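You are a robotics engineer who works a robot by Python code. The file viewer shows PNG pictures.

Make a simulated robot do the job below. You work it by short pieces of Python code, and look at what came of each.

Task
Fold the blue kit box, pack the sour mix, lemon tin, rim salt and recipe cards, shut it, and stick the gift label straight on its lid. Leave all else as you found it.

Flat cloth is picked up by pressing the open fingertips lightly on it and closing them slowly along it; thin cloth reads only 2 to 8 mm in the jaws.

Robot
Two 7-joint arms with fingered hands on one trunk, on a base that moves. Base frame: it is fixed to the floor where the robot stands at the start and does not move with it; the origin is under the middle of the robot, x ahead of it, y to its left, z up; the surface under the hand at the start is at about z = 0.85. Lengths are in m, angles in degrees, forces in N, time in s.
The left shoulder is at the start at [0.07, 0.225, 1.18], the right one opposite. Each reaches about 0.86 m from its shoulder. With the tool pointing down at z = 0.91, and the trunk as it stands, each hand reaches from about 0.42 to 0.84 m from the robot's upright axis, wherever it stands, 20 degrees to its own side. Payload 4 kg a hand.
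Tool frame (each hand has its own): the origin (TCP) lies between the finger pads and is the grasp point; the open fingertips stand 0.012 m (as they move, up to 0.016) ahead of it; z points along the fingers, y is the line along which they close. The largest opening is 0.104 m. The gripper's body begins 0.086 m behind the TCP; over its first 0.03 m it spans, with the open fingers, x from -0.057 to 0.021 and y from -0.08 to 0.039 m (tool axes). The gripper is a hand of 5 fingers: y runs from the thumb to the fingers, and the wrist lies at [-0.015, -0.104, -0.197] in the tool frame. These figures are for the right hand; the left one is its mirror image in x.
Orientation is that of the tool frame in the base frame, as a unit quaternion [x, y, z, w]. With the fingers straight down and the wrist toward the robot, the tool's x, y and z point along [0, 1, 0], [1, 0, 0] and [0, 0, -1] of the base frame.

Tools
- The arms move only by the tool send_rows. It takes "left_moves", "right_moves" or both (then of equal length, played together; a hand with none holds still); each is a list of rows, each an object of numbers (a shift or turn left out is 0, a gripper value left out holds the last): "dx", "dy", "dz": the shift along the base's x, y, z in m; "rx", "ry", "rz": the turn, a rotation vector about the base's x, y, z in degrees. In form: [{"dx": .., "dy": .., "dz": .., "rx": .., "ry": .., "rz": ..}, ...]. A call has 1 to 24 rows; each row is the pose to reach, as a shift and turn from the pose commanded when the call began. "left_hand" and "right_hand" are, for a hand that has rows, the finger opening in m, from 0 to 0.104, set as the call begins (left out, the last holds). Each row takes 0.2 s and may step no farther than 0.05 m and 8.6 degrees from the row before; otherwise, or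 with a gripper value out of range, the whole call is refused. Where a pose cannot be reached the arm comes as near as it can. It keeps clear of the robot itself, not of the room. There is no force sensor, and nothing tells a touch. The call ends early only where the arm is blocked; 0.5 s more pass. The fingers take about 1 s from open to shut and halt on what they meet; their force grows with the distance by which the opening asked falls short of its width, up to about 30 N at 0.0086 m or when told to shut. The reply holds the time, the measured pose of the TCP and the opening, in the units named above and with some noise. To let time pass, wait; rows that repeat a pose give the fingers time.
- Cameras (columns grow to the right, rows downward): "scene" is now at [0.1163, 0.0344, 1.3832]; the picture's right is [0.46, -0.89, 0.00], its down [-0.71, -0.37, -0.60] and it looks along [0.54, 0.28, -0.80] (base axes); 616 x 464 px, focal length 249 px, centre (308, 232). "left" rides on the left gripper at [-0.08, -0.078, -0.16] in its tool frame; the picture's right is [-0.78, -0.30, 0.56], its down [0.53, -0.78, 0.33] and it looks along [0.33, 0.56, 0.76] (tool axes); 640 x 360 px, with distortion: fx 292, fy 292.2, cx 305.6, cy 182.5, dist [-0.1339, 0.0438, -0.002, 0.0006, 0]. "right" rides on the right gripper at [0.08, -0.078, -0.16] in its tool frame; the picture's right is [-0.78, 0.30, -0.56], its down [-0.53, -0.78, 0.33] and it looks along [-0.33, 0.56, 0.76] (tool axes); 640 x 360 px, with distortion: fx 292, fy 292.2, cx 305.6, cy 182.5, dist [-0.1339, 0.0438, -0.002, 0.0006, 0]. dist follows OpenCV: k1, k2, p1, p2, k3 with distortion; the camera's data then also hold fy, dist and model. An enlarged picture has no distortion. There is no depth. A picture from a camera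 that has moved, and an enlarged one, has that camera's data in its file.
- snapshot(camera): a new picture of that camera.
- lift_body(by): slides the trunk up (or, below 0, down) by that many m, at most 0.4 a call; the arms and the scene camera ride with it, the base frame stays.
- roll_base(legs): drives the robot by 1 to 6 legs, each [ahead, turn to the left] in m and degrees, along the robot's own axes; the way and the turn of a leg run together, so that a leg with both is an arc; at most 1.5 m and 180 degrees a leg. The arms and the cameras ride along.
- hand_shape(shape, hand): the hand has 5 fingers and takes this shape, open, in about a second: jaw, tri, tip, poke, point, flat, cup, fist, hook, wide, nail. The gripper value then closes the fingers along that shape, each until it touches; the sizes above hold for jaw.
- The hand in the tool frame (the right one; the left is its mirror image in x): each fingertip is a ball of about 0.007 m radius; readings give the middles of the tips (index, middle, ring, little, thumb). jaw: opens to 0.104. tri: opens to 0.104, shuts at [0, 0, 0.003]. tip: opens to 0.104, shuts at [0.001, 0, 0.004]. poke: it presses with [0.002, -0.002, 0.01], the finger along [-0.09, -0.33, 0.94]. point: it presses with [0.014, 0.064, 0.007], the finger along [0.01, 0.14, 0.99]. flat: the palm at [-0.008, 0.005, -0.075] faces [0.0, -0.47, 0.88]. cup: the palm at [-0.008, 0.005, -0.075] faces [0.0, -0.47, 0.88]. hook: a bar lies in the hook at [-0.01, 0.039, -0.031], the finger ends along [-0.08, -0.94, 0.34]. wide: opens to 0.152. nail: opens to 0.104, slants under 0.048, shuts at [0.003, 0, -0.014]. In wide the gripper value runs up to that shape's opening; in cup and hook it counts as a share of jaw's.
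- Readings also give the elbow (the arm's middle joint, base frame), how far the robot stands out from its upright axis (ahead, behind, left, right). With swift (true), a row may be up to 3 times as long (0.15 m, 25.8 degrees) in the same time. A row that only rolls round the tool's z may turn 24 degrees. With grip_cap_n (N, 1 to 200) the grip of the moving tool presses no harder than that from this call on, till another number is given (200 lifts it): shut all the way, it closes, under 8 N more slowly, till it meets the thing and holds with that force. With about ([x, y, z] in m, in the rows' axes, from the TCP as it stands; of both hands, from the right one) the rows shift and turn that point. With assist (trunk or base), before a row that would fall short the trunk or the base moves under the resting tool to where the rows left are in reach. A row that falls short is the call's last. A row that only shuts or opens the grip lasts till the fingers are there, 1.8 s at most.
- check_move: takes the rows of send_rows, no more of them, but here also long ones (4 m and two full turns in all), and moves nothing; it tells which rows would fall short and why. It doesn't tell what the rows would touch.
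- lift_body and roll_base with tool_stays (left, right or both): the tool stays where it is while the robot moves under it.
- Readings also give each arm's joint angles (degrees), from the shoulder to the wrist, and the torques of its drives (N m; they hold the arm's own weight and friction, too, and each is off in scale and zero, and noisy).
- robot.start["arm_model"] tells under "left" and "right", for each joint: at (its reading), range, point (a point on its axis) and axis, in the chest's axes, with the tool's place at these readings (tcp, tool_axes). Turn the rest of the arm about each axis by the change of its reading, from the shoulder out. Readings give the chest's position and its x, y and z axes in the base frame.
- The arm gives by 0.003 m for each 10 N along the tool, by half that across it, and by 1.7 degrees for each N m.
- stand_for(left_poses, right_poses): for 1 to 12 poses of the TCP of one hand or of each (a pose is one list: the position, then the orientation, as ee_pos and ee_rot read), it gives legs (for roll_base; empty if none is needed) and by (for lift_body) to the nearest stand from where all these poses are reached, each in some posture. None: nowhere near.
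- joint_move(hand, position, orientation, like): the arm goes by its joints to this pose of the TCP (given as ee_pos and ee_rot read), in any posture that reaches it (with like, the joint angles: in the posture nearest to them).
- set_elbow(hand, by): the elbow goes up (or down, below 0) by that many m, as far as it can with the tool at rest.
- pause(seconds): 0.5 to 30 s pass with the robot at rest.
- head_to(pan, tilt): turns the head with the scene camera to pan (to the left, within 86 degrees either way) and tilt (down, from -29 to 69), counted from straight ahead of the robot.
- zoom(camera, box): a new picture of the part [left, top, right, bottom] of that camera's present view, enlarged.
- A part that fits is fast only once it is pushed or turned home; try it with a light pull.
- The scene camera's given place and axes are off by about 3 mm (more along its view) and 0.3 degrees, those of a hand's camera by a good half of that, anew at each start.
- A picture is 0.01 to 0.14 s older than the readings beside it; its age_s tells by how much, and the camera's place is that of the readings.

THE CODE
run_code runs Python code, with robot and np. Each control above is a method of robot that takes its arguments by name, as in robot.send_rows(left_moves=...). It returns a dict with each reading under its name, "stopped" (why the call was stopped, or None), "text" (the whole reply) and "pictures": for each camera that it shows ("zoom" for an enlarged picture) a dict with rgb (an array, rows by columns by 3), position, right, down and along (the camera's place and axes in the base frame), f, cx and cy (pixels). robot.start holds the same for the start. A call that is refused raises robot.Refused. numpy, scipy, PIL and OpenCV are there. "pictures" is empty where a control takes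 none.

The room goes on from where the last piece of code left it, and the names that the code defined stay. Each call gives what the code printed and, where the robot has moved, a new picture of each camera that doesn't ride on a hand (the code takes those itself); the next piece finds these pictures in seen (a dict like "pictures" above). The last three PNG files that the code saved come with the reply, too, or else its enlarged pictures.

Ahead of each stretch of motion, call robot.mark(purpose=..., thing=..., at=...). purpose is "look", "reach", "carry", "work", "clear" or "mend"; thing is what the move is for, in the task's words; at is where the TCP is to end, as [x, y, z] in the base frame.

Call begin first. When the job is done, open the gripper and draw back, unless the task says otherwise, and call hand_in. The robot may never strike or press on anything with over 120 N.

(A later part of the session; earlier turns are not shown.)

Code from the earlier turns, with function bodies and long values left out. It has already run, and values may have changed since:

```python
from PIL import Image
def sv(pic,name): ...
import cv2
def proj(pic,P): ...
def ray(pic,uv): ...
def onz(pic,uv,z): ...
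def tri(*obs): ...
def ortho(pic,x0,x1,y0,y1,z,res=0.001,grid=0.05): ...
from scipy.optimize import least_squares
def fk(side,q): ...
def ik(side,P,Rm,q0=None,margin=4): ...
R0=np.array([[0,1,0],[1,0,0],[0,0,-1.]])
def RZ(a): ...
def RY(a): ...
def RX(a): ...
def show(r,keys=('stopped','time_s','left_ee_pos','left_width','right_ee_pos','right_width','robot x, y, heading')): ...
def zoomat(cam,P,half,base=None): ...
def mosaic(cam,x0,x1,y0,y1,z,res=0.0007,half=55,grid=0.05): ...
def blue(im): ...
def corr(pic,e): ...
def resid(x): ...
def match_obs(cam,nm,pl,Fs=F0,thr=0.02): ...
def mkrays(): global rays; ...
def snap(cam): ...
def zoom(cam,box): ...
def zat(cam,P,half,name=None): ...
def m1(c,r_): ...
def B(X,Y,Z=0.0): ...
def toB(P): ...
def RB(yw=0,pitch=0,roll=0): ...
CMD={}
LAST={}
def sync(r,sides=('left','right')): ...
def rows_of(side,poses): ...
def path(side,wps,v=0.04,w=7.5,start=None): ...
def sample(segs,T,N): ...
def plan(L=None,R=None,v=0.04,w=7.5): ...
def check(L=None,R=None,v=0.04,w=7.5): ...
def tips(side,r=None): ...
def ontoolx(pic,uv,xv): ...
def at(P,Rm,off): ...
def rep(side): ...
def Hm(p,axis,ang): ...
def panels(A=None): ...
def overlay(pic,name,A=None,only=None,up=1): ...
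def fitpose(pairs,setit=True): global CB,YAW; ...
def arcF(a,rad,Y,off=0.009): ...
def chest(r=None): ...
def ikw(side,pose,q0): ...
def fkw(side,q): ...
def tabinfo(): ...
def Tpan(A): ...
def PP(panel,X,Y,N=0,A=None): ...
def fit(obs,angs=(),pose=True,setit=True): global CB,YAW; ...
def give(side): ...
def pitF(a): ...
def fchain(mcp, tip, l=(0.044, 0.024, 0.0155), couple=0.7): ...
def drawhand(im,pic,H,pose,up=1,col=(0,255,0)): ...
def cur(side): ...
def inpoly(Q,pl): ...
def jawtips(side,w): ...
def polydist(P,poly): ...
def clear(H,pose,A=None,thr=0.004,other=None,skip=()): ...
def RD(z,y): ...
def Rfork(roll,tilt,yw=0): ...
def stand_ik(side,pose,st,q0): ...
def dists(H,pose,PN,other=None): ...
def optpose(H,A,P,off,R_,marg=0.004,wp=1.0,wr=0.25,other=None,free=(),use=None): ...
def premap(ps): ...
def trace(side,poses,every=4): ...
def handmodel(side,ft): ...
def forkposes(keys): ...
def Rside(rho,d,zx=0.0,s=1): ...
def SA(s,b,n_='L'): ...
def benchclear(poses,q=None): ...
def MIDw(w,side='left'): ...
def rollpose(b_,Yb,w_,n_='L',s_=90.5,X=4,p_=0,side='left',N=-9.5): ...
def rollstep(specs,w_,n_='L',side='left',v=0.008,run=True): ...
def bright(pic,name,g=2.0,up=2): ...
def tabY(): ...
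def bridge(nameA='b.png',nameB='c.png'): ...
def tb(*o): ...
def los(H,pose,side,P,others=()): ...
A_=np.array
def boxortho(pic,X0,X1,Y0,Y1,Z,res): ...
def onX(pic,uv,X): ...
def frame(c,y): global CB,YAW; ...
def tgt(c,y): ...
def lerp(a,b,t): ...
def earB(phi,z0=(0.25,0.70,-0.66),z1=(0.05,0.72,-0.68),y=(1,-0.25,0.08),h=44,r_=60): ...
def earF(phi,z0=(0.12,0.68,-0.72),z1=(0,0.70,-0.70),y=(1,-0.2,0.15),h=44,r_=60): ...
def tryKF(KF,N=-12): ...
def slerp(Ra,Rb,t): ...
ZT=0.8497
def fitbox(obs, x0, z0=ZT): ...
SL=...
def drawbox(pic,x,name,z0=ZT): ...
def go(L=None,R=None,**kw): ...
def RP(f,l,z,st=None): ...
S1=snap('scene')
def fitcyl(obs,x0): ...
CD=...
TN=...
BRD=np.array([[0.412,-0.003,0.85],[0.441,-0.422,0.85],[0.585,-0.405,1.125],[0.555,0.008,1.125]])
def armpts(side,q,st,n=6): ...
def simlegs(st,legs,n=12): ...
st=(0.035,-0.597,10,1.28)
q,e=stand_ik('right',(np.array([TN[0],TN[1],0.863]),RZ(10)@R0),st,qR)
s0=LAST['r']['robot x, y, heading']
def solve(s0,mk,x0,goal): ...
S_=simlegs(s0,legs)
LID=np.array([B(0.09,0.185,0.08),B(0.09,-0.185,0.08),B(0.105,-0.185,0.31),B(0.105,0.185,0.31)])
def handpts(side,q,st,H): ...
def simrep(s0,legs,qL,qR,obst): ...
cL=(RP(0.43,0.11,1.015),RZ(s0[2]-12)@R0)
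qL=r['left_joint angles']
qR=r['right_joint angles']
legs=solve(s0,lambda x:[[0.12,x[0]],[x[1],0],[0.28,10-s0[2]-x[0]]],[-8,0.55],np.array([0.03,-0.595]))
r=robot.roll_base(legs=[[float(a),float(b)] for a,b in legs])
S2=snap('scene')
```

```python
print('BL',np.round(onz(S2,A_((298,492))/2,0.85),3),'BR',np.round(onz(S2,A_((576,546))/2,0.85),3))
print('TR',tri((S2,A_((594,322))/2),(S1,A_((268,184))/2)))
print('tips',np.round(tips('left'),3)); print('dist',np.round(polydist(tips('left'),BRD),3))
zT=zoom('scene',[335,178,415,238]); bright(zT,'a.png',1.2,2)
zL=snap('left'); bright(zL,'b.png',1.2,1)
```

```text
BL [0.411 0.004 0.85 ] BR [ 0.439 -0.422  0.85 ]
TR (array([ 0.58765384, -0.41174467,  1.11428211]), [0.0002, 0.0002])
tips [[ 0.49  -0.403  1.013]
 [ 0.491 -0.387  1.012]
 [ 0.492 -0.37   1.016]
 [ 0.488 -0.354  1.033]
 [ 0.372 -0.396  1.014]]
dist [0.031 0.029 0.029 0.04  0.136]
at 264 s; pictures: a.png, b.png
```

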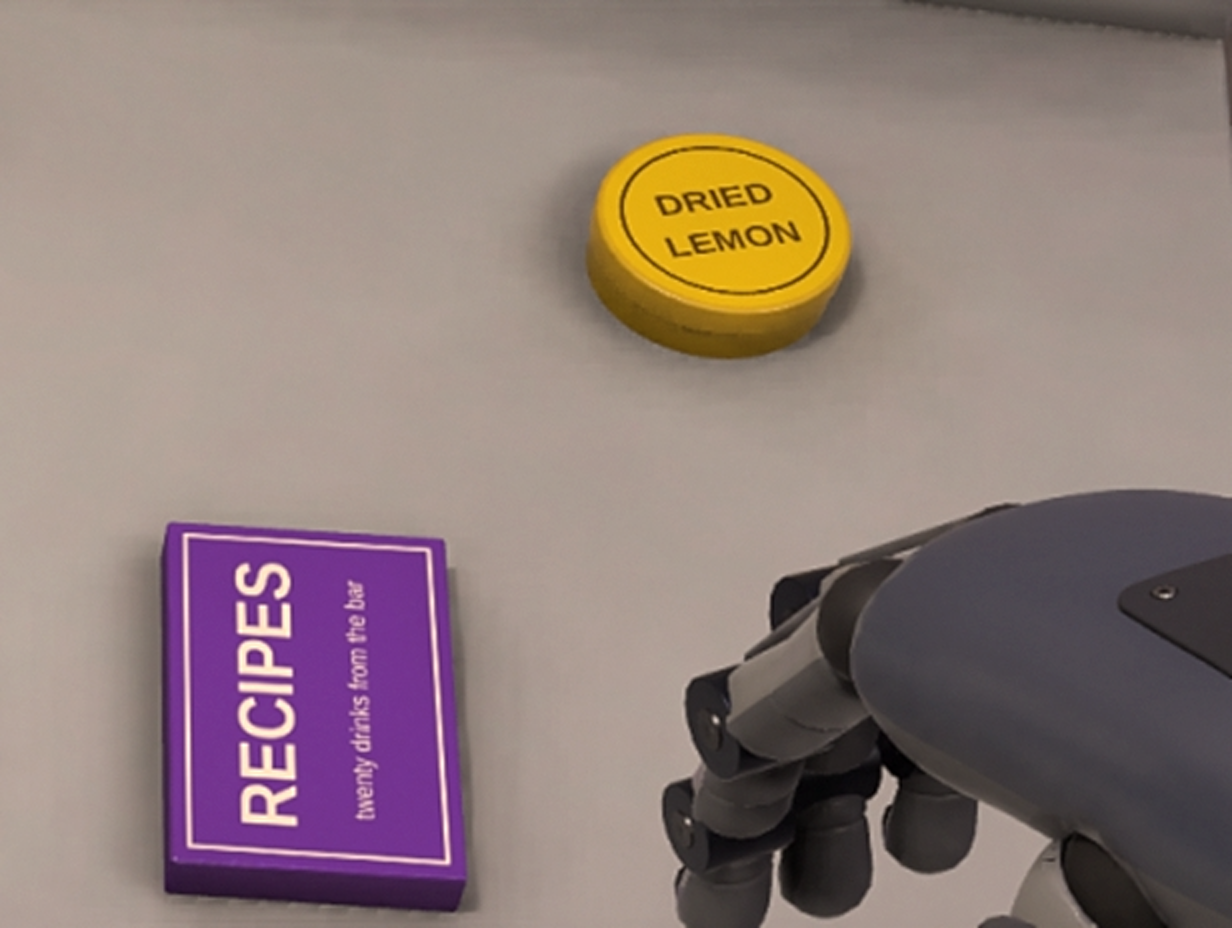

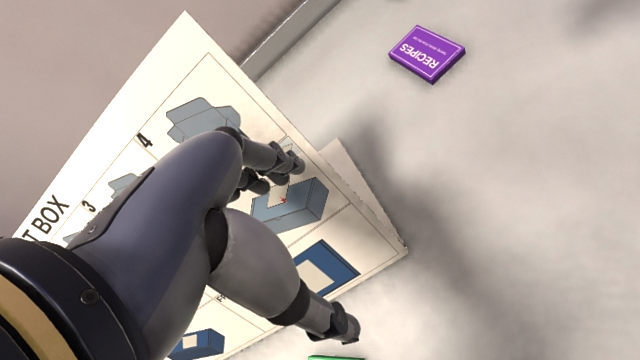

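```python
CD=fitbox([(zT,A_((168,522))/2,(1,1,1)),(zT,A_((446,540))/2,(1,-1,1)),(zT,A_((466,878))/2,(-1,-1,1)),(zT,A_((169,861))/2,(-1,1,1)),(zT,A_((165,892))/2,(-1,1,0)),(zT,A_((461,910))/2,(-1,-1,0))],[0.656,-0.572,11,0.088,0.058,0.011])
TN=fitcyl([(zT,A_(p)/2,1) for p in[(596,205),(630,152),(705,133),(790,155),(840,203),(852,245),(820,295),(745,314),(660,295),(612,252)]]+[(zT,A_(p)/2,0) for p in[(590,275),(625,325),(680,352),(730,358),(790,345)]],[0.811,-0.639,0.0285,0.0144])
Rt=RZ(8)@R0
gT=at(np.array([TN[0],TN[1],ZT+0.0125]),Rt,[-0.0012,0,0]); gT=(gT[0]+[-0.0015,0,0],Rt)
WR=[(gT[0]+[-0.05,-0.005,0.085],Rt),(gT[0]+[0,0,0.04],Rt,0.03)]
r=check(R=WR+[gT]); trace('right',WR+[gT],1)
Rc=RZ(CD[2])@R0
gC=at(np.array([CD[0],CD[1],ZT+0.012]),Rc,[0.003,0,0])
WL=[(np.array([0.47,-0.545,1.0]),RZ(6)@R0),(gC[0]+[-0.03,0,0.075],Rc),(gC[0]+[0,0,0.04],Rc,0.03)]
r=check(L=WL+[gC]); trace('left',WL+[gC],1)
HLo=handmodel('left',jawtips('left',0.104))
print([round((polydist(p[0]+HLo[0]@p[1].T,BRD)-HLo[1]).min(),3) for p in plan(WL+[gC],None,v=0.03)['left']])
```

```text
[ 6.55200e-01 -5.72100e-01  1.10822e+01  8.74000e-02  5.81000e-02
  1.05000e-02] res [-0.2  0.1 -0.  -0.1  0.5  0.4  0.4 -0.2 -0.2 -0.2 -0.5  0. ]
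[ 0.8093 -0.6382  0.028   0.0138] [-0.1 -0.1 -0.2 -0.2  0.3 -0.1 -0.1  0.1 -0.4  0.2  0.7 -0.2 -0.3  0.
  0.2]
11 rows; every row is in reach
right fingertips at the last pose, as now bent (base frame): [[0.848, -0.625, 0.858], [0.851, -0.642, 0.858], [0.854, -0.659, 0.862], [0.856, -0.673, 0.874], [0.767, -0.643, 0.859]]
0 [ 51.  23. -43.  72.  26. -71.  35.] 0.0
1 [ 56.  15. -44.  48.  27. -57.  28.] 0.0
2 [ 55.  13. -45.  41.  26. -50.  27.] 0.0
11 rows; every row is in reach
left fingertips at the last pose, as now bent (base frame): [[0.715, -0.57, 0.86], [0.712, -0.553, 0.859], [0.71, -0.536, 0.863], [0.703, -0.522, 0.881], [0.598, -0.586, 0.862]]
0 [  33.    2.  -55.  117.    0. -111.   50.] 0.0
1 [ 47.  -7. -57.  75.   5. -85.  56.] 0.0
2 [ 48. -10. -57.  62.   4. -76.  56.] 0.0
3 [ 46. -11. -58.  56.   3. -70.  57.] 0.0
[np.float64(0.015), np.float64(0.013), np.float64(0.025), np.float64(0.046), np.float64(0.071), np.float64(0.08), np.float64(0.085), np.float64(0.092), np.float64(0.101), np.float64(0.112), np.float64(0.123), np.float64(0.13), np.float64(0.132), np.float64(0.131)]
at 267 s; pictures: scene
```

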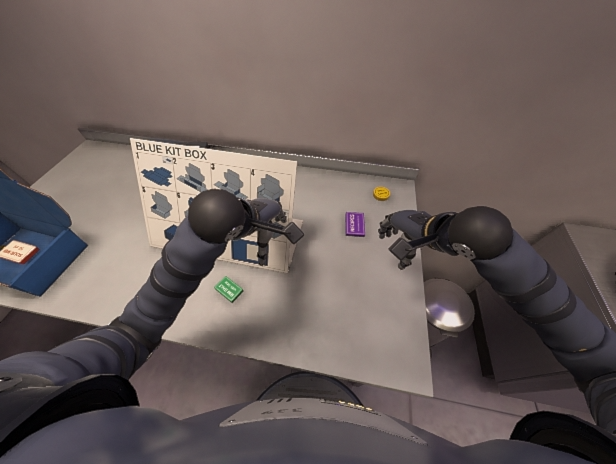

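```python
robot.mark(purpose='reach',thing='lemon tin',at=gT[0].tolist())
r=go(R=WR,rh=0.076)
def drawcyl(pic,x,name,z0=ZT):
    im=np.ascontiguousarray(np.asarray(pic['rgb']).astype(np.uint8)).copy(); th=np.linspace(0,2*np.pi,40)
    for sz in (0,1):
        uv,_=proj(pic,np.stack([x[0]+x[2]*np.cos(th),x[1]+x[2]*np.sin(th),np.full_like(th,z0+sz*x[3])],1)); cv2.polylines(im,[np.round(uv*8).astype(np.int32)],True,(255,0,0),1,cv2.LINE_AA,3)
    Image.fromarray(im).save(name)
zR=zat('right',[TN[0],TN[1],ZT+0.014],110); drawcyl(zR,TN,'a.png')
```

```text
right N 10 box [ 500.5 -953.4   49.3] err [-0.8  0.3 -0.9] 0.2deg w 0.0753 q [53.7, 12.8, -35.9, 48.4, 21.6, -58.2, 23.4]
at 270 s; pictures: scene, a.png
```

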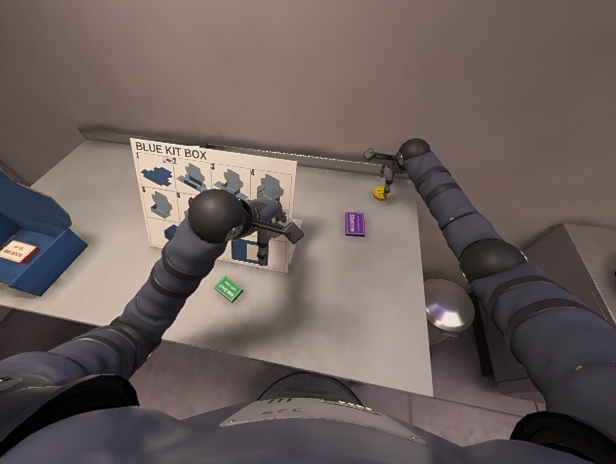

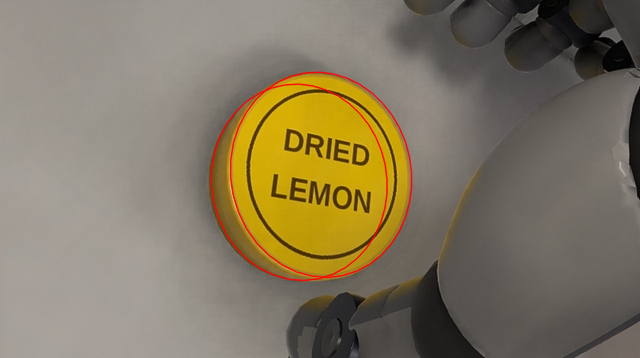

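```python
gT=(gT[0]+[0.002,-0.0003,0.0004],Rt)
r=go(R=[(gT[0],Rt,0.018)])
r=go(R=[CMD['right']],rh=0.0,grip_cap_n=15); print(r['right_fingertips']); zTin=r['right_ee_pos'][2]
zR=zat('right',[TN[0],TN[1],ZT+0.014],110); drawcyl(zR,TN,'a.png')
cR=(RP(0.44,-0.19,0.99),RZ(25)@R0)
WR=[(gT[0]+[0,0,0.03],Rt,0.02),(gT[0]+[-0.06,-0.04,0.10],Rt),cR]
WL=[(np.array([0.435,-0.47,1.015]),RZ(3)@R0,0.015),(np.array([0.47,-0.55,1.0]),RZ(6)@R0,0.03),(gC[0]+[-0.03,0,0.075],Rc),(gC[0]+[0,0,0.04],Rc,0.03)]
P=plan(WL,WR); HRo=handmodel('right',jawtips('right',0.056))
def hh(pl,pr,HL,HR): return (np.linalg.norm((pl[0]+HL[0]@pl[1].T)[:,None]-(pr[0]+HR[0]@pr[1].T)[None],axis=2)-HL[1][:,None]-HR[1][None]).min()
print([round(hh(a,b,HLo,HRo),3) for a,b in zip(P['left'],P['right'])]); check(L=WL,R=WR)
```

```text
right N 3 box [ 503.4 -954.     9.8] err [ 0.1  0.1 -0.8] 0.2deg w 0.0753 q [53.5, 10.3, -36.1, 40.0, 20.9, -50.8, 22.2]
right N 1 box [ 503.5 -954.    10.7] err [0.2 0.1 0.1] 0.2deg w 0.0488 q [53.4, 10.3, -36.1, 40.1, 20.8, -50.8, 22.2]
[[0.0057, 0.0324, 0.0038], [-0.011, 0.0308, 0.0039], [-0.0285, 0.0269, 0.0], [-0.043, 0.0283, -0.0121], [0.0, -0.0339, 0.0035]]
[np.float64(0.239), np.float64(0.233), np.float64(0.222), np.float64(0.212), np.float64(0.202), np.float64(0.17), np.float64(0.128), np.float64(0.087), np.float64(0.058), np.float64(0.004), np.float64(-0.008), np.float64(-0.013), np.float64(-0.005), np.float64(0.022)]
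14 rows; every row is in reach
left fingertips at the last pose, as now bent (base frame): [[0.715, -0.57, 0.9], [0.712, -0.553, 0.899], [0.71, -0.536, 0.903], [0.703, -0.522, 0.921], [0.598, -0.586, 0.902]]
right fingertips at the last pose, as now bent (base frame): [[0.531, -0.668, 0.986], [0.537, -0.685, 0.986], [0.539, -0.702, 0.99], [0.546, -0.715, 1.002], [0.475, -0.701, 0.987]]
at 275 s; pictures: scene, a.png
```

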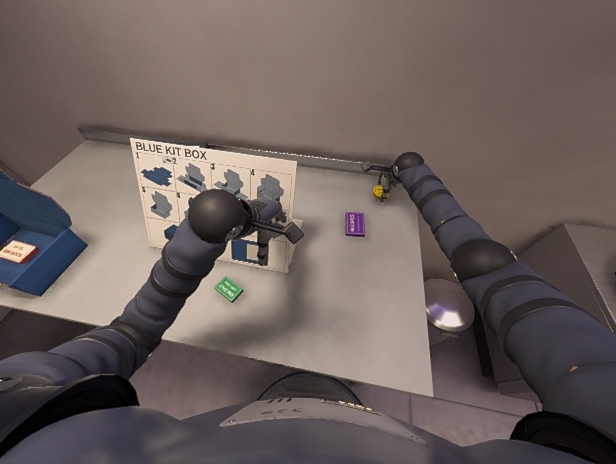

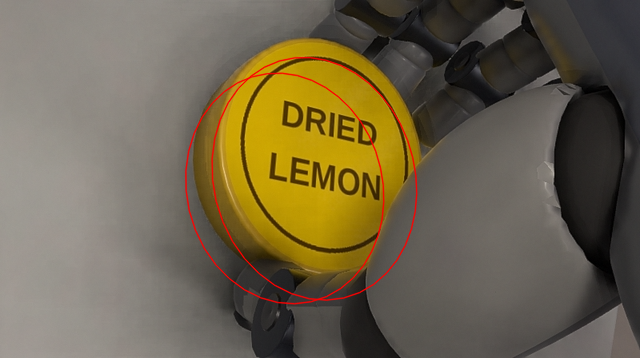

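```python
cR=(RP(0.41,-0.30,0.99),RZ(20)@R0)
WR=[(gT[0]+[0,0,0.03],Rt,0.02),(gT[0]+[-0.07,-0.085,0.10],Rt),cR]
P=plan(WL,WR); d=[round(float(hh(a,b,HLo,HRo)),3) for a,b in zip(P['left'],P['right'])]; print(d)
assert min(d)>0.04
rr=check(L=WL,R=WR); assert 'every row' in rr['text']
robot.mark(purpose='reach',thing='recipe cards',at=gC[0].tolist())
r=go(L=WL,R=WR,lh=0.104); print(r['right_fingertips'],r['left_fingertips'])
zR=zat('right',CMD['right'][0],110); sv(zR,'a.png')
zL=zat('left',[CD[0],CD[1],ZT+0.01],130); drawbox(zL,CD,'b.png')
```

```text
[0.239, 0.233, 0.226, 0.221, 0.216, 0.198, 0.161, 0.127, 0.074, 0.016, 0.011, 0.065, 0.076, 0.093]
Traceback (most recent call last):
  File "code184", line 4, in <module>
    assert min(d)>0.04
           ^^^^^^^^^^^
AssertionError
at 275 s; pictures: none, as the robot has not moved
```

```python
WL=[(np.array([0.435,-0.45,1.015]),RZ(3)@R0,0.007),(np.array([0.47,-0.545,1.0]),RZ(6)@R0,0.03),(gC[0]+[-0.03,0,0.075],Rc),(gC[0]+[0,0,0.04],Rc,0.03)]
WR=[(gT[0]+[0,0,0.03],Rt,0.02),(gT[0]+[-0.06,-0.10,0.10],Rt),cR,(cR[0]+[0,0,0.002],cR[1],0.0003)]
P=plan(WL,WR); d=[round(float(hh(a,b,HLo,HRo)),3) for a,b in zip(P['left'],P['right'])]; print(d)
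assert min(d)>0.04
rr=check(L=WL,R=WR); assert 'every row' in rr['text']
robot.mark(purpose='reach',thing='recipe cards',at=gC[0].tolist())
r=go(L=WL,R=WR,lh=0.104); print(r['right_fingertips'],r['left_fingertips'])
zR=zat('right',CMD['right'][0],110); sv(zR,'a.png')
zL=zat('left',[CD[0],CD[1],ZT+0.01],130); drawbox(zL,CD,'b.png')
```

```text
[0.244, 0.245, 0.25, 0.258, 0.268, 0.255, 0.234, 0.206, 0.173, 0.132, 0.098, 0.077, 0.064, 0.07, 0.087, 0.098, 0.093, 0.092, 0.092]
19 rows; every row is in reach
left fingertips at the last pose, as now bent (base frame): [[0.715, -0.57, 0.9], [0.712, -0.553, 0.899], [0.71, -0.536, 0.903], [0.703, -0.522, 0.921], [0.598, -0.586, 0.902]]
right fingertips at the last pose, as now bent (base frame): [[0.525, -0.784, 0.988], [0.53, -0.802, 0.988], [0.53, -0.819, 0.992], [0.536, -0.833, 1.004], [0.467, -0.812, 0.989]]
left N 19 box [ 351.7 -887.6   51.9] err [0.6 0.5 2.2] 0.3deg w 0.0969 q [59.8, -5.3, -76.7, 61.2, 22.1, -72.9, 68.6]
right N 19 box [  187.7 -1110.8   139.8] err [ 2.  -0.6 -0.2] 0.3deg w 0.0466 q [-7.0, 67.0, -3.8, 136.3, 44.3, -68.9, 37.7]
[[0.0057, 0.0324, 0.0038], [-0.0114, 0.0295, 0.0043], [-0.0276, 0.0246, 0.0003], [-0.0435, 0.0262, -0.012], [0.0013, -0.0323, 0.0037]] [[-0.0057, 0.0581, 0.0027], [0.0109, 0.0588, 0.0031], [0.0276, 0.0596, -0.0005], [0.0432, 0.0554, -0.0176], [0.0004, -0.0605, 0.0011]]
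at 282 s; pictures: scene, a.png, b.png
```

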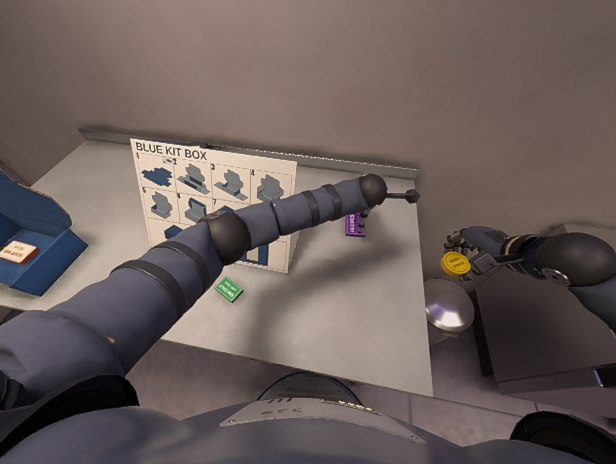

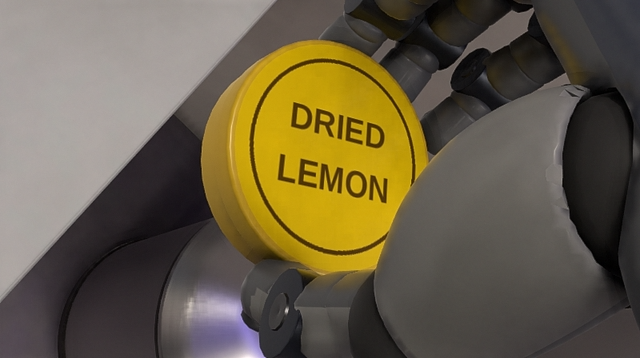

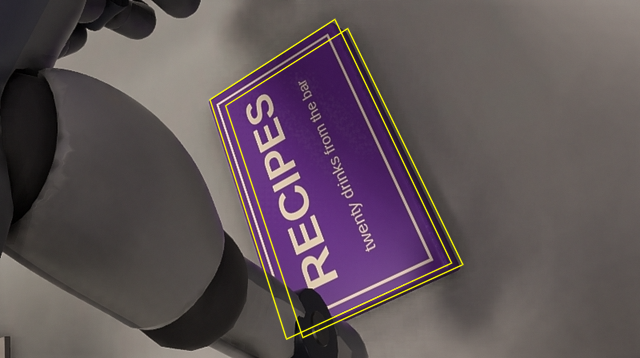

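```python
def tinpos():
    z=zoom('right',[230,130,400,300]); im=np.asarray(z['rgb']).astype(float); m=(im[...,0]>110)&(im[...,2]<0.35*im[...,0]); v,u=np.nonzero(m); return round(u.mean(),1),round(v.mean(),1),len(u),u.min()
print(tinpos())
gC2=(gC[0]+[0,-0.0003,-0.002],Rc)
r=go(L=[(gC2[0],Rc,0.016)]); print(np.round(tips('left'),4)); print(tinpos(),r['right_width'])
zL=zat('left',[CD[0],CD[1],ZT+0.01],140); drawbox(zL,CD,'b.png')
```

```text
(np.float64(269.4), np.float64(213.5), 18742, np.int64(187))
left N 3 box [ 352.7 -889.3    9.9] err [ 1.6 -0.9  2.2] 0.3deg w 0.0969 q [61.0, -6.4, -85.7, 55.4, 25.9, -65.8, 73.7]
[[ 0.7155 -0.5705  0.8592]
 [ 0.7129 -0.5541  0.8588]
 [ 0.7104 -0.5376  0.8625]
 [ 0.7033 -0.5231  0.8796]
 [ 0.598  -0.5877  0.8608]]
(np.float64(270.5), np.float64(212.4), 17917, np.int64(187)) 0.0466
at 286 s; pictures: scene, b.png
```

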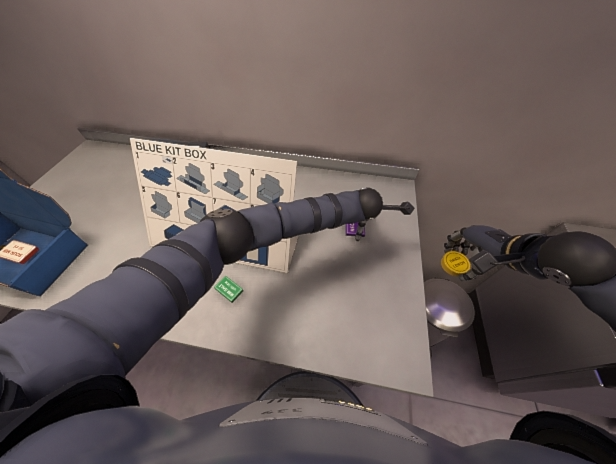

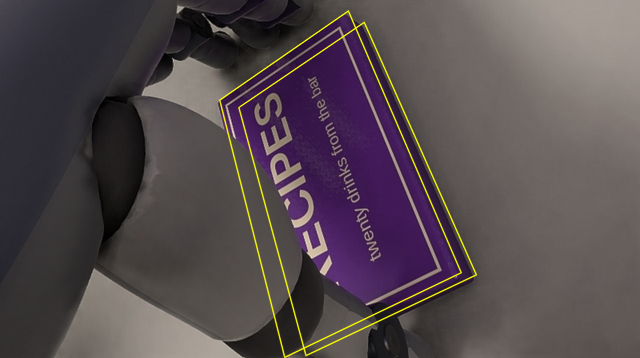

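```python
r=go(L=[(gC2[0]+[-0.001,0.0005,-0.0022],Rc)]); print(np.round(tips('left'),4))
r=go(L=[CMD['left']],lh=0.0,grip_cap_n=15); print(r['left_fingertips']); zCard=r['left_ee_pos'][2]
robot.mark(purpose='carry',thing='recipe cards',at=B(0.005,0.04,0.03).tolist())
r=go(L=[(CMD['left'][0]+[-0.005,0,0.035],Rc,0.015)]); print(r['left_fingertips'],zCard,zTin)
zL=zat('left',CMD['left'][0],140); sv(zL,'b.png')
zz=zoom('scene',[320,185,400,245]); sv(zz,'a.png')
```

```text
left N 1 box [ 351.1 -888.8    8.6] err [ 1.  -0.9  3.1] 0.4deg w 0.0971 q [60.8, -6.1, -85.9, 56.0, 25.2, -65.8, 74.2]
[[ 0.7139 -0.5703  0.8583]
 [ 0.7131 -0.5533  0.857 ]
 [ 0.709  -0.5373  0.8615]
 [ 0.7018 -0.5228  0.8786]
 [ 0.5964 -0.587   0.8591]]
left N 1 box [ 352.1 -887.5    9.2] err [2.  0.4 3.7] 0.5deg w 0.0846 q [60.8, -6.0, -85.8, 56.0, 25.2, -65.7, 74.1]
[[-0.0057, 0.0531, 0.0038], [0.0105, 0.0549, 0.0032], [0.0284, 0.0513, 0.0004], [0.0421, 0.0359, -0.0108], [-0.0007, -0.0499, 0.002]]
left N 3 box [ 346.2 -886.7   41.6] err [1.1 1.1 1.1] 0.1deg w 0.0836 q [63.6, -3.8, -85.2, 62.7, 27.9, -70.9, 74.4]
[[-0.0066, 0.051, 0.0043], [0.0111, 0.051, 0.0043], [0.0282, 0.0499, 0.0004], [0.042, 0.0425, -0.0128], [-0.0008, -0.0477, 0.0031]] 0.8612 0.8627
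at 291 s; pictures: scene, b.png, a.png
```

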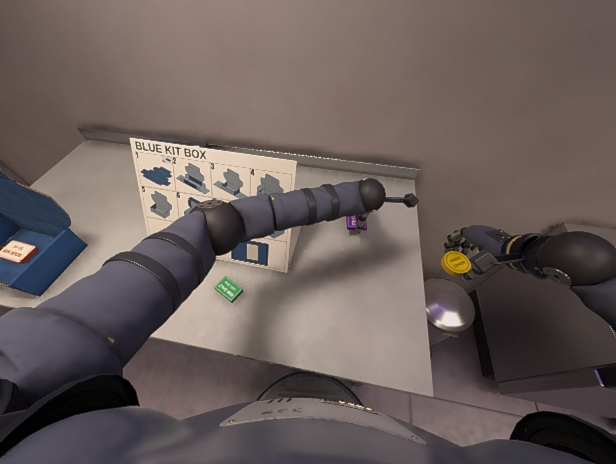

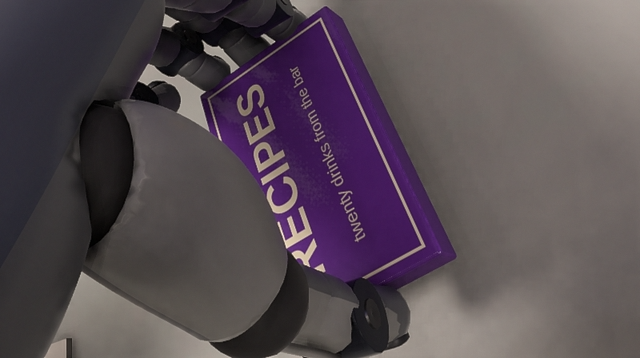

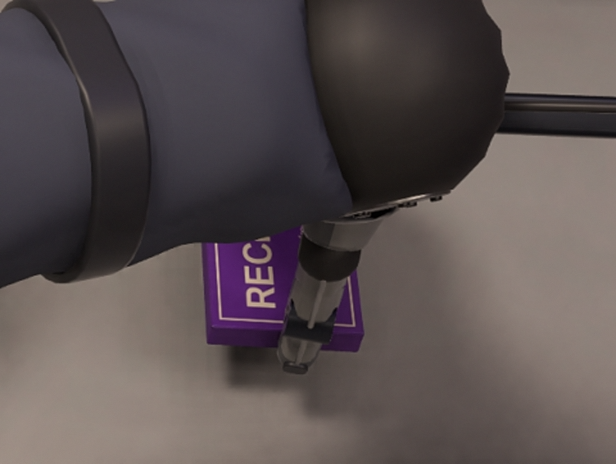

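```python
s0=LAST['r']['robot x, y, heading']
cL=(RP(0.405,0.03,1.0),RZ(s0[2]-12)@R0); cR=(RP(0.42,-0.25,0.995),RZ(s0[2]+10)@R0)
WL=[(CMD['left'][0]+[-0.09,0.005,0.08],RZ(6)@R0),cL]; WR=[cR]
HLc=handmodel('left',np.array(LAST['r']['left_fingertips']))
P=plan(WL,WR); print([round(float(hh(a,b,HLc,HRo)),3) for a,b in zip(P['left'],P['right'])]); print([round(float((polydist(p[0]+HLc[0]@p[1].T,BRD)-HLc[1]).min()),3) for p in P['left']])
check(L=WL,R=WR); qL=trace('left',WL,1); qR=trace('right',WR,1)
goal=np.array([-0.20,0.265,3.0])
legs=solve(s0,lambda x:[[-0.30,x[0]],[x[1],0],[0,goal[2]-s0[2]-x[0]]],[-95,-0.6],goal); print(np.round(legs,3))
simrep(s0,legs,qL,qR,{'board':BRD,'lid':LID})
```

```text
[0.082, 0.079, 0.083, 0.063, 0.057, 0.062, 0.078, 0.1]
[0.121, 0.113, 0.107, 0.091, 0.071, 0.053, 0.042, 0.047]
8 rows; every row is in reach
left fingertips at the last pose, as now bent (base frame): [[0.477, -0.485, 0.997], [0.477, -0.468, 0.997], [0.476, -0.451, 1.001], [0.469, -0.437, 1.014], [0.379, -0.479, 0.998]]
right fingertips at the last pose, as now bent (base frame): [[0.524, -0.733, 0.991], [0.529, -0.749, 0.991], [0.53, -0.767, 0.995], [0.537, -0.78, 1.007], [0.467, -0.762, 0.992]]
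0 [ 67.   7. -84.  95.  31. -88.  79.] 0.0
1 [ 65.  30. -84. 132.  32. -96.  82.] 0.0
0 [  8.  56. -16. 138.  39. -81.  38.] 0.0
[[ -0.3   -99.277]
 [ -0.692   0.   ]
 [  0.     90.777]]
board left arm 0.130 at 4, hand 0.101 at 0 | board right arm 0.352 at 35, hand 0.189 at 35 | 
lid left arm 0.031 at 28, hand 0.108 at 34 | lid right arm 0.234 at 35, hand 0.119 at 35 | 
min x -0.692 end [-0.2    0.265  3.     1.28 ]
at 291 s; pictures: scene
```

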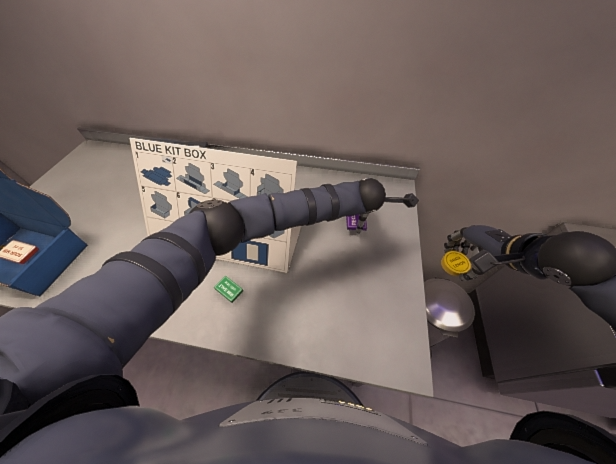

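```python
robot.mark(purpose='carry',thing='lemon tin and recipe cards',at=B(0.02,-0.055,0.015).tolist())
r=go(L=WL,R=WR); print(r['left_elbow'],r['right_elbow'])
r=robot.set_elbow(hand='left',by=-0.16); LAST['r']=r; print(r['left_joint angles'],r['left_elbow'],r['stands out'],r['left_width'],r['right_width'])
qL=r['left_joint angles']; qR=r['right_joint angles']
legs=solve(s0,lambda x:[[-0.26,x[0]],[x[1],0],[0,goal[2]-s0[2]-x[0]]],[-95,-0.6],goal); print(np.round(legs,3))
simrep(s0,legs,qL,qR,{'board':BRD,'lid':LID}); print(tinpos())
```

```text
left N 8 box [ 123.3 -787.1  148.4] err [ 0.3 -0.9  0.4] 0.2deg w 0.0813 q [63.5, 30.0, -83.0, 132.2, 31.4, -96.2, 81.3]
right N 8 box [  188.4 -1058.4   143. ] err [1.6 0.8 0. ] 0.3deg w 0.0467 q [8.6, 57.2, -17.7, 137.5, 38.5, -79.6, 38.7]
[0.2892, -0.1575, 1.151] [0.2527, -1.0561, 1.1014]
[27.4, 14.4, -48.8, 132.3, 7.8, -110.0, 43.8] [0.2018, -0.2557, 0.9987] [0.487, 0.27, 0.37, 0.579] 0.0813 0.0467
[[ -0.26  -97.396]
 [ -0.717   0.   ]
 [  0.     88.896]]
board left arm 0.164 at 4, hand 0.097 at 0 | board right arm 0.351 at 35, hand 0.189 at 35 | 
lid left arm 0.151 at 28, hand 0.107 at 34 | lid right arm 0.233 at 35, hand 0.119 at 35 | 
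min x -0.69 end [-0.2    0.265  3.     1.28 ]
(np.float64(270.2), np.float64(212.9), 18307, np.int64(187))
at 295 s; pictures: scene, 625_zoom.png
```

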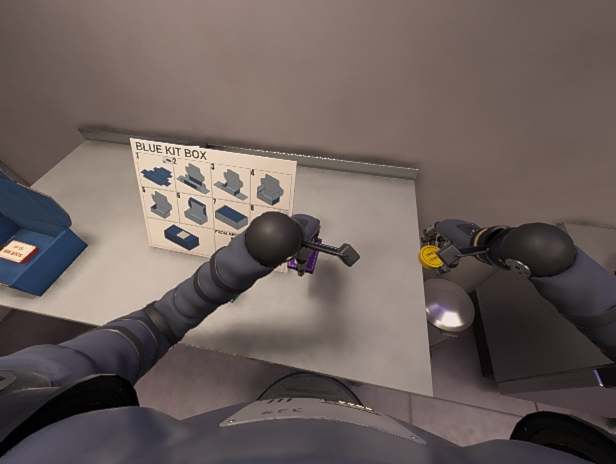

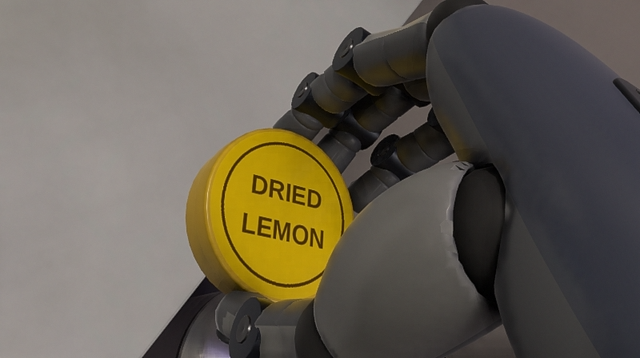

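```python
r=robot.roll_base(legs=[[float(a),float(b)] for a,b in legs]); LAST['r']=r; sync(r); print(r['stopped'],r['robot x, y, heading'],r['time_s'],r['left_width'],r['right_width'])
print(tinpos())
zC=zoom('scene',[200,120,460,315]); overlay(zC,'c.png',up=2)
zL=zoom('left',[200,90,440,310]); sv(zL,'b.png')
```

```text
None [-0.202, 0.2663, 4.3] 306.8 0.0833 0.0463
(np.float64(242.4), np.float64(199.0), 132, np.int64(210))
at 307 s; pictures: scene, c.png, b.png
```

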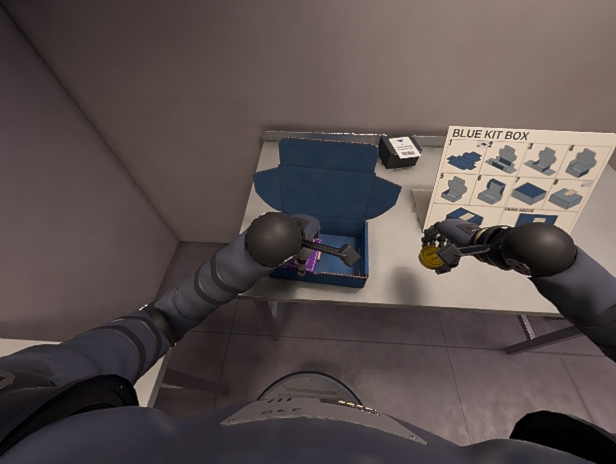

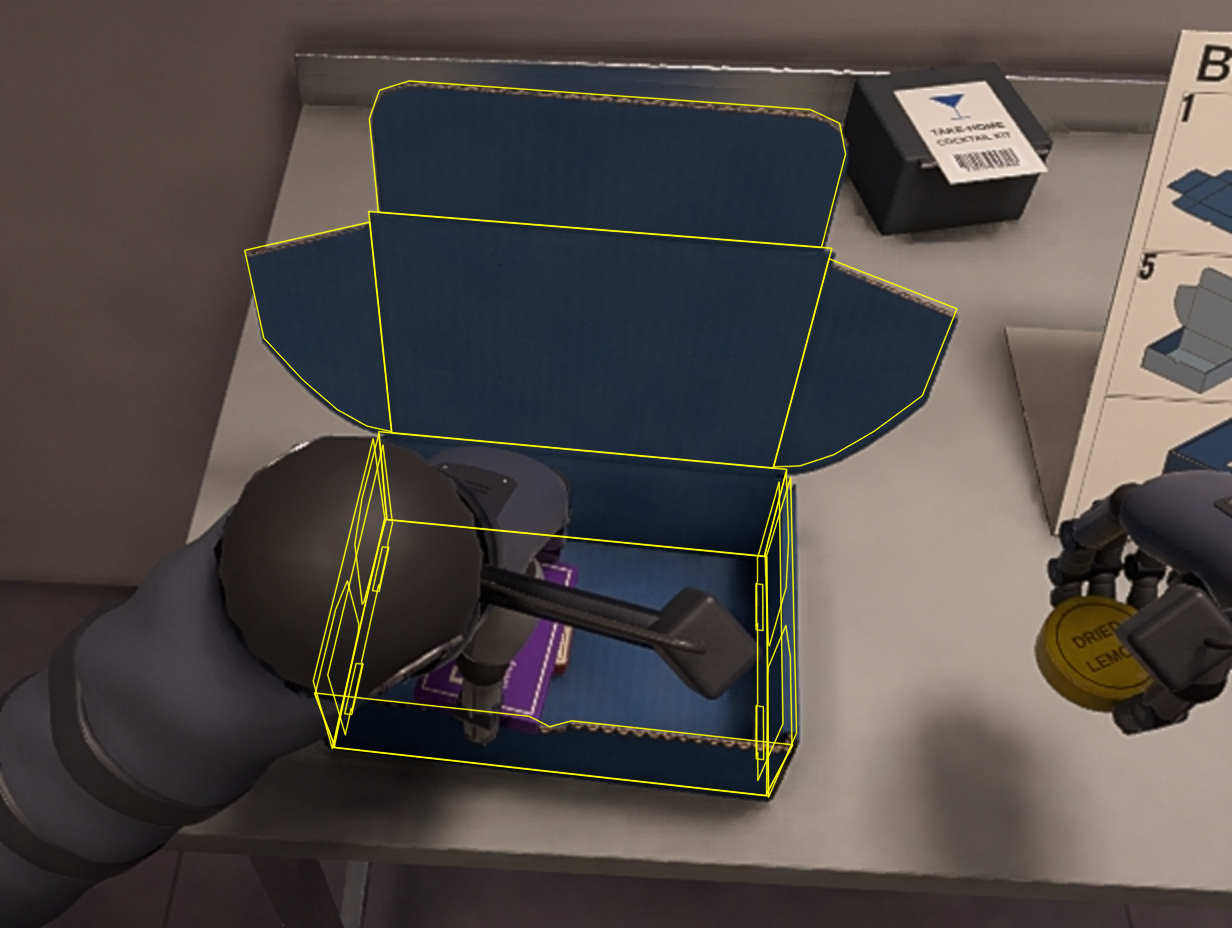

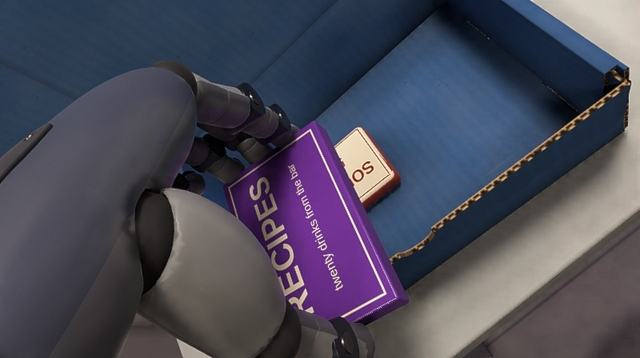

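```python
pT=at(B(0.008,-0.048,0.0131),RB(4,0),[0.004,-0.001,0])
WR=[(B(-0.02,-0.17,0.135),RB(8,0)),(pT[0]+[0,0,0.085],pT[1]),(pT[0]+[0,0,0.03],pT[1],0.03),(pT[0],pT[1],0.016)]
wait=(np.array([0.185,0.50,1.01]),RZ(-45)@R0); WL=[wait,(wait[0]+[0,0,0.001],wait[1],0.0002)]
HLc=handmodel('left',np.array(LAST['r']['left_fingertips'])); H1=handmodel('right',jawtips('right',0.068))
P=plan(WL,WR); print([round(float(hh(a,b,HLc,H1)),3) for a,b in zip(P['left'],P['right'])])
for p in P['right']:
    c=clear(H1,p,{},0.014,skip=('base',))
    if c: print(np.round(toB(p[0])*1000),c)
for p in P['left']:
    c=clear(HLc,p,{},0.02)
    if c: print('L',np.round(toB(p[0])*1000),c)
rr=check(L=WL,R=WR); trace('left',WL,1); trace('right',WR,1)
```

```text
[0.116, 0.137, 0.158, 0.163, 0.154, 0.117, 0.106, 0.1, 0.099, 0.098]
[  9. -52.  43.] iR:l2=14
[  9. -52.  28.] iR:l1=12 iR:l2=13
[  9. -52.  13.] table:i3=5 table:m3=5 table:t3=5 table:r3=9 iR:l1=11 iR:l2=13 iR:palm=14
10 rows; every row is in reach
left fingertips at the last pose, as now bent (base frame): [[0.216, 0.459, 1.007], [0.227, 0.472, 1.008], [0.239, 0.484, 1.011], [0.247, 0.498, 1.026], [0.15, 0.532, 1.008]]
right fingertips at the last pose, as now bent (base frame): [[0.325, 0.261, 0.861], [0.325, 0.244, 0.861], [0.321, 0.227, 0.865], [0.324, 0.212, 0.877], [0.262, 0.249, 0.862]]
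0 [ 10.  35.  -2. 132.  59. -94. -12.] 0.0
1 [ 10.  35.  -2. 133.  59. -94. -12.] 0.0
0 [ 27.  40. -38. 131.  25. -93.  47.] 0.0
1 [ 36.  20. -54. 114.  11. -96.  56.] 0.0
2 [ 31.  21. -56. 109.   7. -88.  58.] 0.0
3 [ 29.  21. -58. 106.   5. -83.  58.] 0.0
at 307 s; pictures: scene
```

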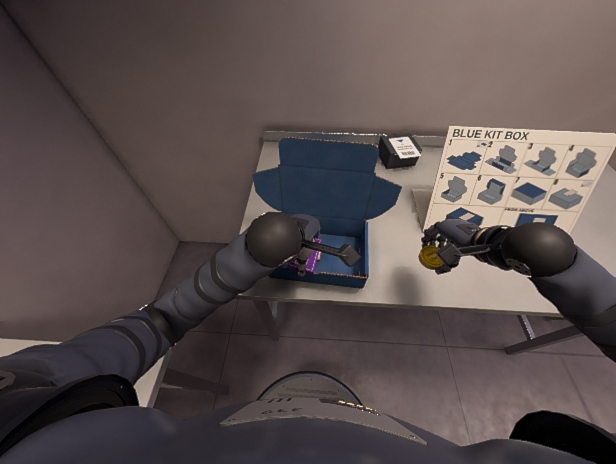

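```python
robot.mark(purpose='carry',thing='lemon tin',at=pT[0].tolist())
r=go(L=WL,R=WR,v=0.033); give('right')
zR=snap('right'); overlay(zR,'a.png',up=2)
r=go(R=[CMD['right']],rh=0.070)
zS=zat('scene',[SL[0],SL[1],0.86],30); drawbox(zS,SL,'b.png')
Rs=RZ(SL[2])@R0
gS=at(np.array([SL[0],SL[1],ZT+0.0122]),Rs,[-0.004,0,0])
WR=[(pT[0]+[0,0,0.045],pT[1],0.025),(B(0.0,-0.075,0.115),RB(2,0)),(np.array([0.275,0.0,0.975]),RZ(-6)@R0),(np.array([0.315,-0.24,0.945]),RZ(-17)@R0),(gS[0]+[0,0,0.04],Rs,0.03)]
H1=handmodel('right',jawtips('right',0.070))
print([round(float((polydist(p[0]+H1[0]@p[1].T,BRD)-H1[1]).min()),3) for p in plan(None,WR+[gS])['right']]); check(R=WR+[gS]); trace('right',WR+[gS],1)
```

```text
left N 11 box [-93.4 198.3 158.6] err [-0.6 -0.1 -0.4] 0.3deg w 0.0828 q [13.3, 53.3, -14.7, 132.6, 65.0, -77.3, -3.1]
right N 11 box [  9.7 -52.6  13. ] err [ 0.4 -0.7 -0.1] 0.1deg w 0.0464 q [24.9, 18.6, -51.9, 105.6, 2.1, -83.0, 52.8]
right give tool mm [-0.7  0.3  0.1] rot tool deg [ 0.    0.   -0.09] box mm [ 0.4 -0.7 -0.1]
right N 1 box [ 10.  -52.3  12.9] err [ 0.7 -0.4 -0.2] 0.1deg w 0.0707 q [24.9, 18.6, -51.9, 105.6, 2.1, -83.0, 52.9]
[0.227, 0.229, 0.226, 0.208, 0.181, 0.16, 0.142, 0.134, 0.131, 0.128, 0.123, 0.117, 0.112, 0.107, 0.101, 0.089, 0.069, 0.049, 0.031]
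19 rows; every row is in reach
right fingertips at the last pose, as now bent (base frame): [[0.394, -0.294, 0.858], [0.389, -0.311, 0.858], [0.383, -0.327, 0.862], [0.38, -0.341, 0.875], [0.312, -0.271, 0.859]]
0 [ 28.  18. -50. 111.   5. -90.  51.] 0.0
1 [  31.   20.  -46.  119.    9. -101.   51.] 0.0
2 [  7.  47. -12. 129.  27. -88.  43.] 0.0
3 [ -5.  54.  15.  98.  42. -67.  21.] 0.0
4 [  7.  51.   7.  81.  40. -60.  15.] 0.0
5 [  7.  48.   5.  76.  39. -55.  13.] 0.0
at 311 s; pictures: scene, a.png, b.png
```

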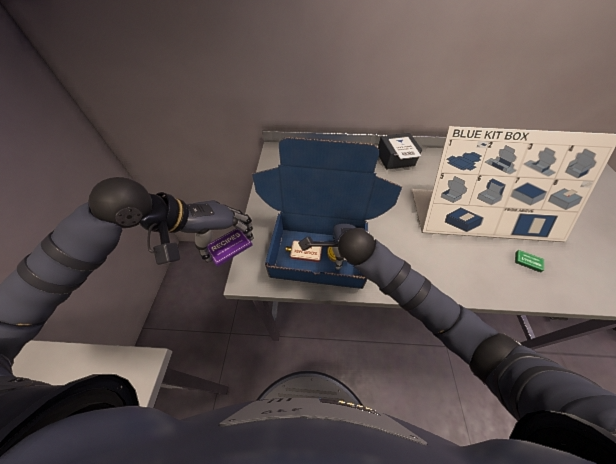

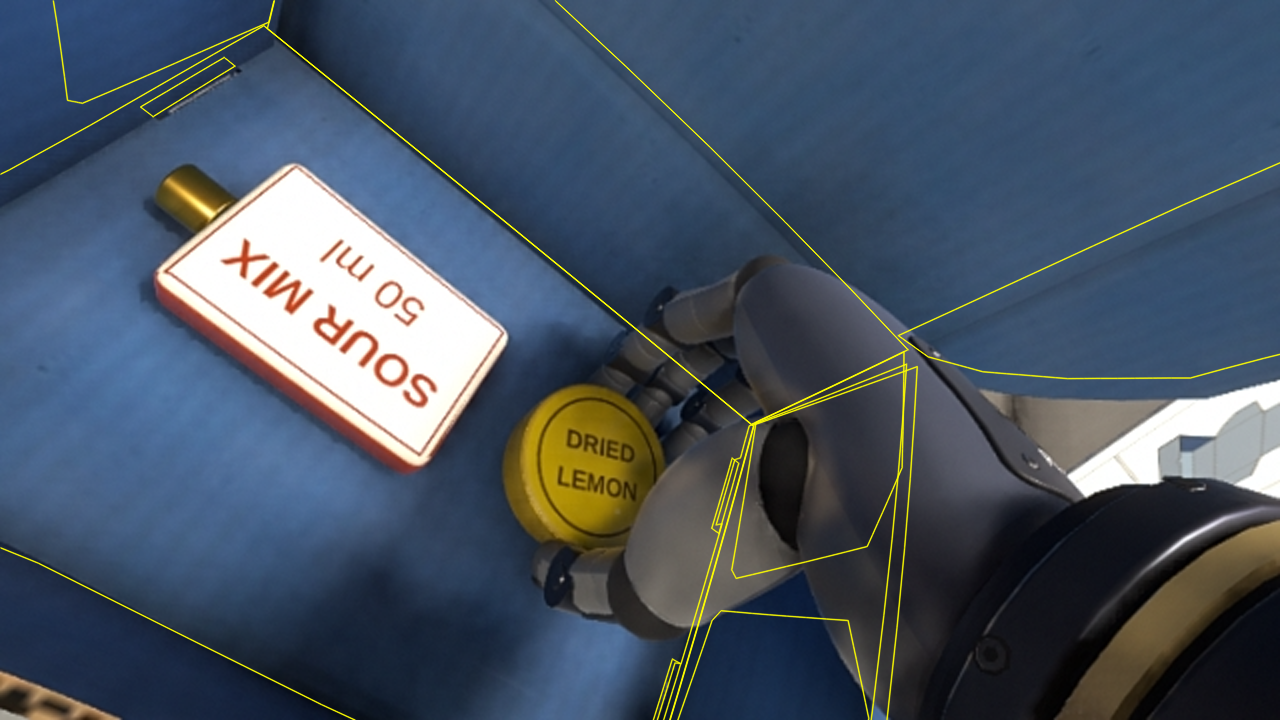

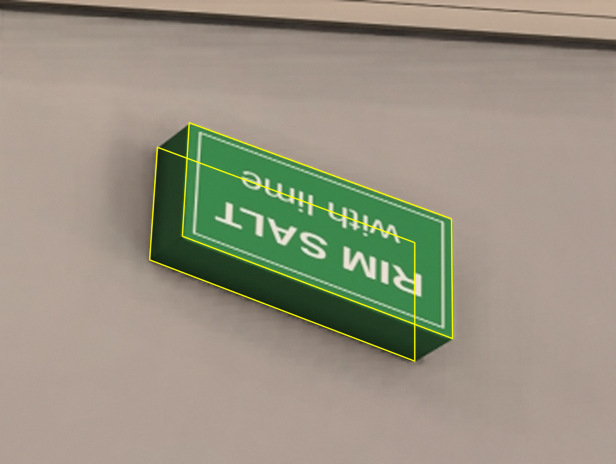

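```python
robot.mark(purpose='reach',thing='rim salt',at=gS[0].tolist())
r=go(R=WR)
zR=zat('right',[SL[0],SL[1],ZT+0.013],110); drawbox(zR,SL,'a.png')
zC=zoom('scene',[255,200,395,305]); overlay(zC,'c.png',up=1)
```

```text
right N 18 box [  55.8 -592.3   49. ] err [ 1.2 -1.4 -0.9] 0.4deg w 0.0704 q [6.7, 60.9, -5.0, 80.5, 47.4, -53.1, 23.4]
at 315 s; pictures: scene, a.png, c.png
```

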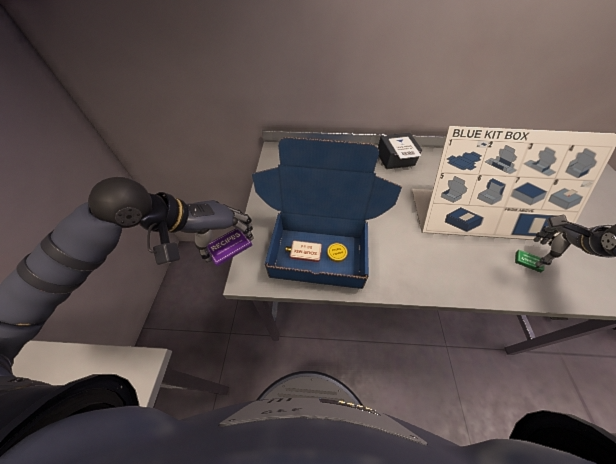

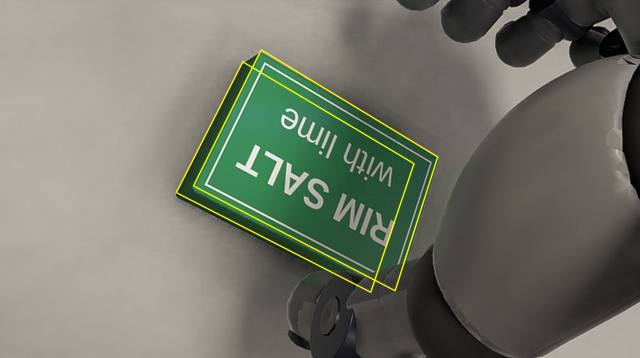

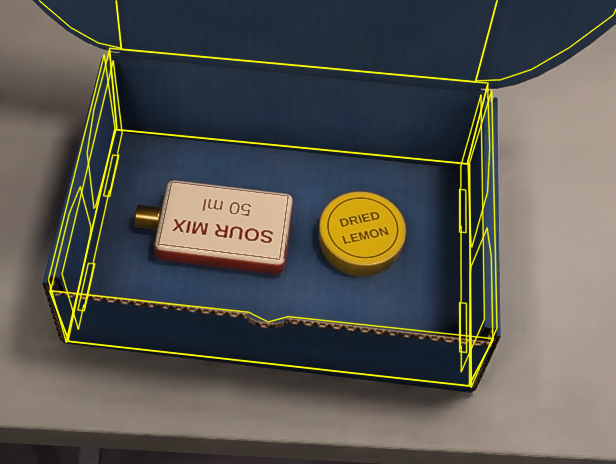

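```python
ZB=ZT+0.0022
tc=toB(onz(zC,(363,227),ZB+0.0138)); fc=toB(np.mean([onz(zC,p,ZB+0.0145) for p in[(167,180),(294,193),(287,260),(154,247)]],0)); print(np.round(tc*1000,1),np.round(fc*1000,1))
r=go(R=[(gS[0]+[-0.001,0.001,0.0005],Rs,0.016)],rh=0.058); print(np.round(tips('right'),4))
r=go(R=[CMD['right']],rh=0.0,grip_cap_n=15); zSalt=r['right_ee_pos'][2]; print(r['right_fingertips'],zSalt)
hS=zSalt-ZT
pS=at(B(tc[0],tc[1]+0.002,ZB+0.0138+hS+0.0008-0.852),RB(2,0),[-0.004,0,0])
WR=[(CMD['right'][0]+[-0.002,0,0.03],Rs,0.02),(np.array([0.315,-0.22,0.95]),RZ(-16)@R0),(np.array([0.275,0.02,0.985]),RZ(-5)@R0),(B(0.0,-0.07,0.125),RB(2,0)),(pS[0]+[0,0,0.065],pS[1]),(pS[0]+[0,0,0.025],pS[1],0.025)]
robot.mark(purpose='carry',thing='rim salt',at=pS[0].tolist())
r=go(R=WR); print(r['right_fingertips'])
zR=snap('right'); bright(zR,'a.png',1.3,2)
```

```text
[ 13.6 -53.4  13.7] [ 8.4 36.1 14.4]
right N 3 box [  54.6 -589.9    9.5] err [ 1.   0.  -0.9] 0.2deg w 0.0575 q [7.0, 57.3, -7.0, 76.4, 44.8, -48.9, 22.2]
[[ 0.3876 -0.2916  0.8571]
 [ 0.3818 -0.3071  0.857 ]
 [ 0.3769 -0.3236  0.8612]
 [ 0.3731 -0.3379  0.8745]
 [ 0.3179 -0.2727  0.8587]]
right N 1 box [  54.4 -589.7    9.6] err [ 0.8  0.2 -0.8] 0.2deg w 0.0371 q [7.0, 57.3, -7.0, 76.5, 44.8, -48.9, 22.2]
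[[0.0069, 0.0247, 0.0039], [-0.0113, 0.0234, 0.0043], [-0.0275, 0.0229, 0.0008], [-0.0415, 0.0226, -0.0115], [0.001, -0.0278, 0.0028]] 0.8616
right N 18 box [ 15.2 -48.9  51.9] err [ 1.7 -1.4  0.5] 0.3deg w 0.0346 q [29.1, 17.2, -51.9, 108.2, 3.9, -90.3, 54.2]
[[0.0058, 0.024, 0.0042], [-0.0113, 0.0234, 0.0043], [-0.0275, 0.0229, 0.0008], [-0.0416, 0.0211, -0.0126], [0.0002, -0.0281, 0.0026]]
at 321 s; pictures: scene, a.png
```

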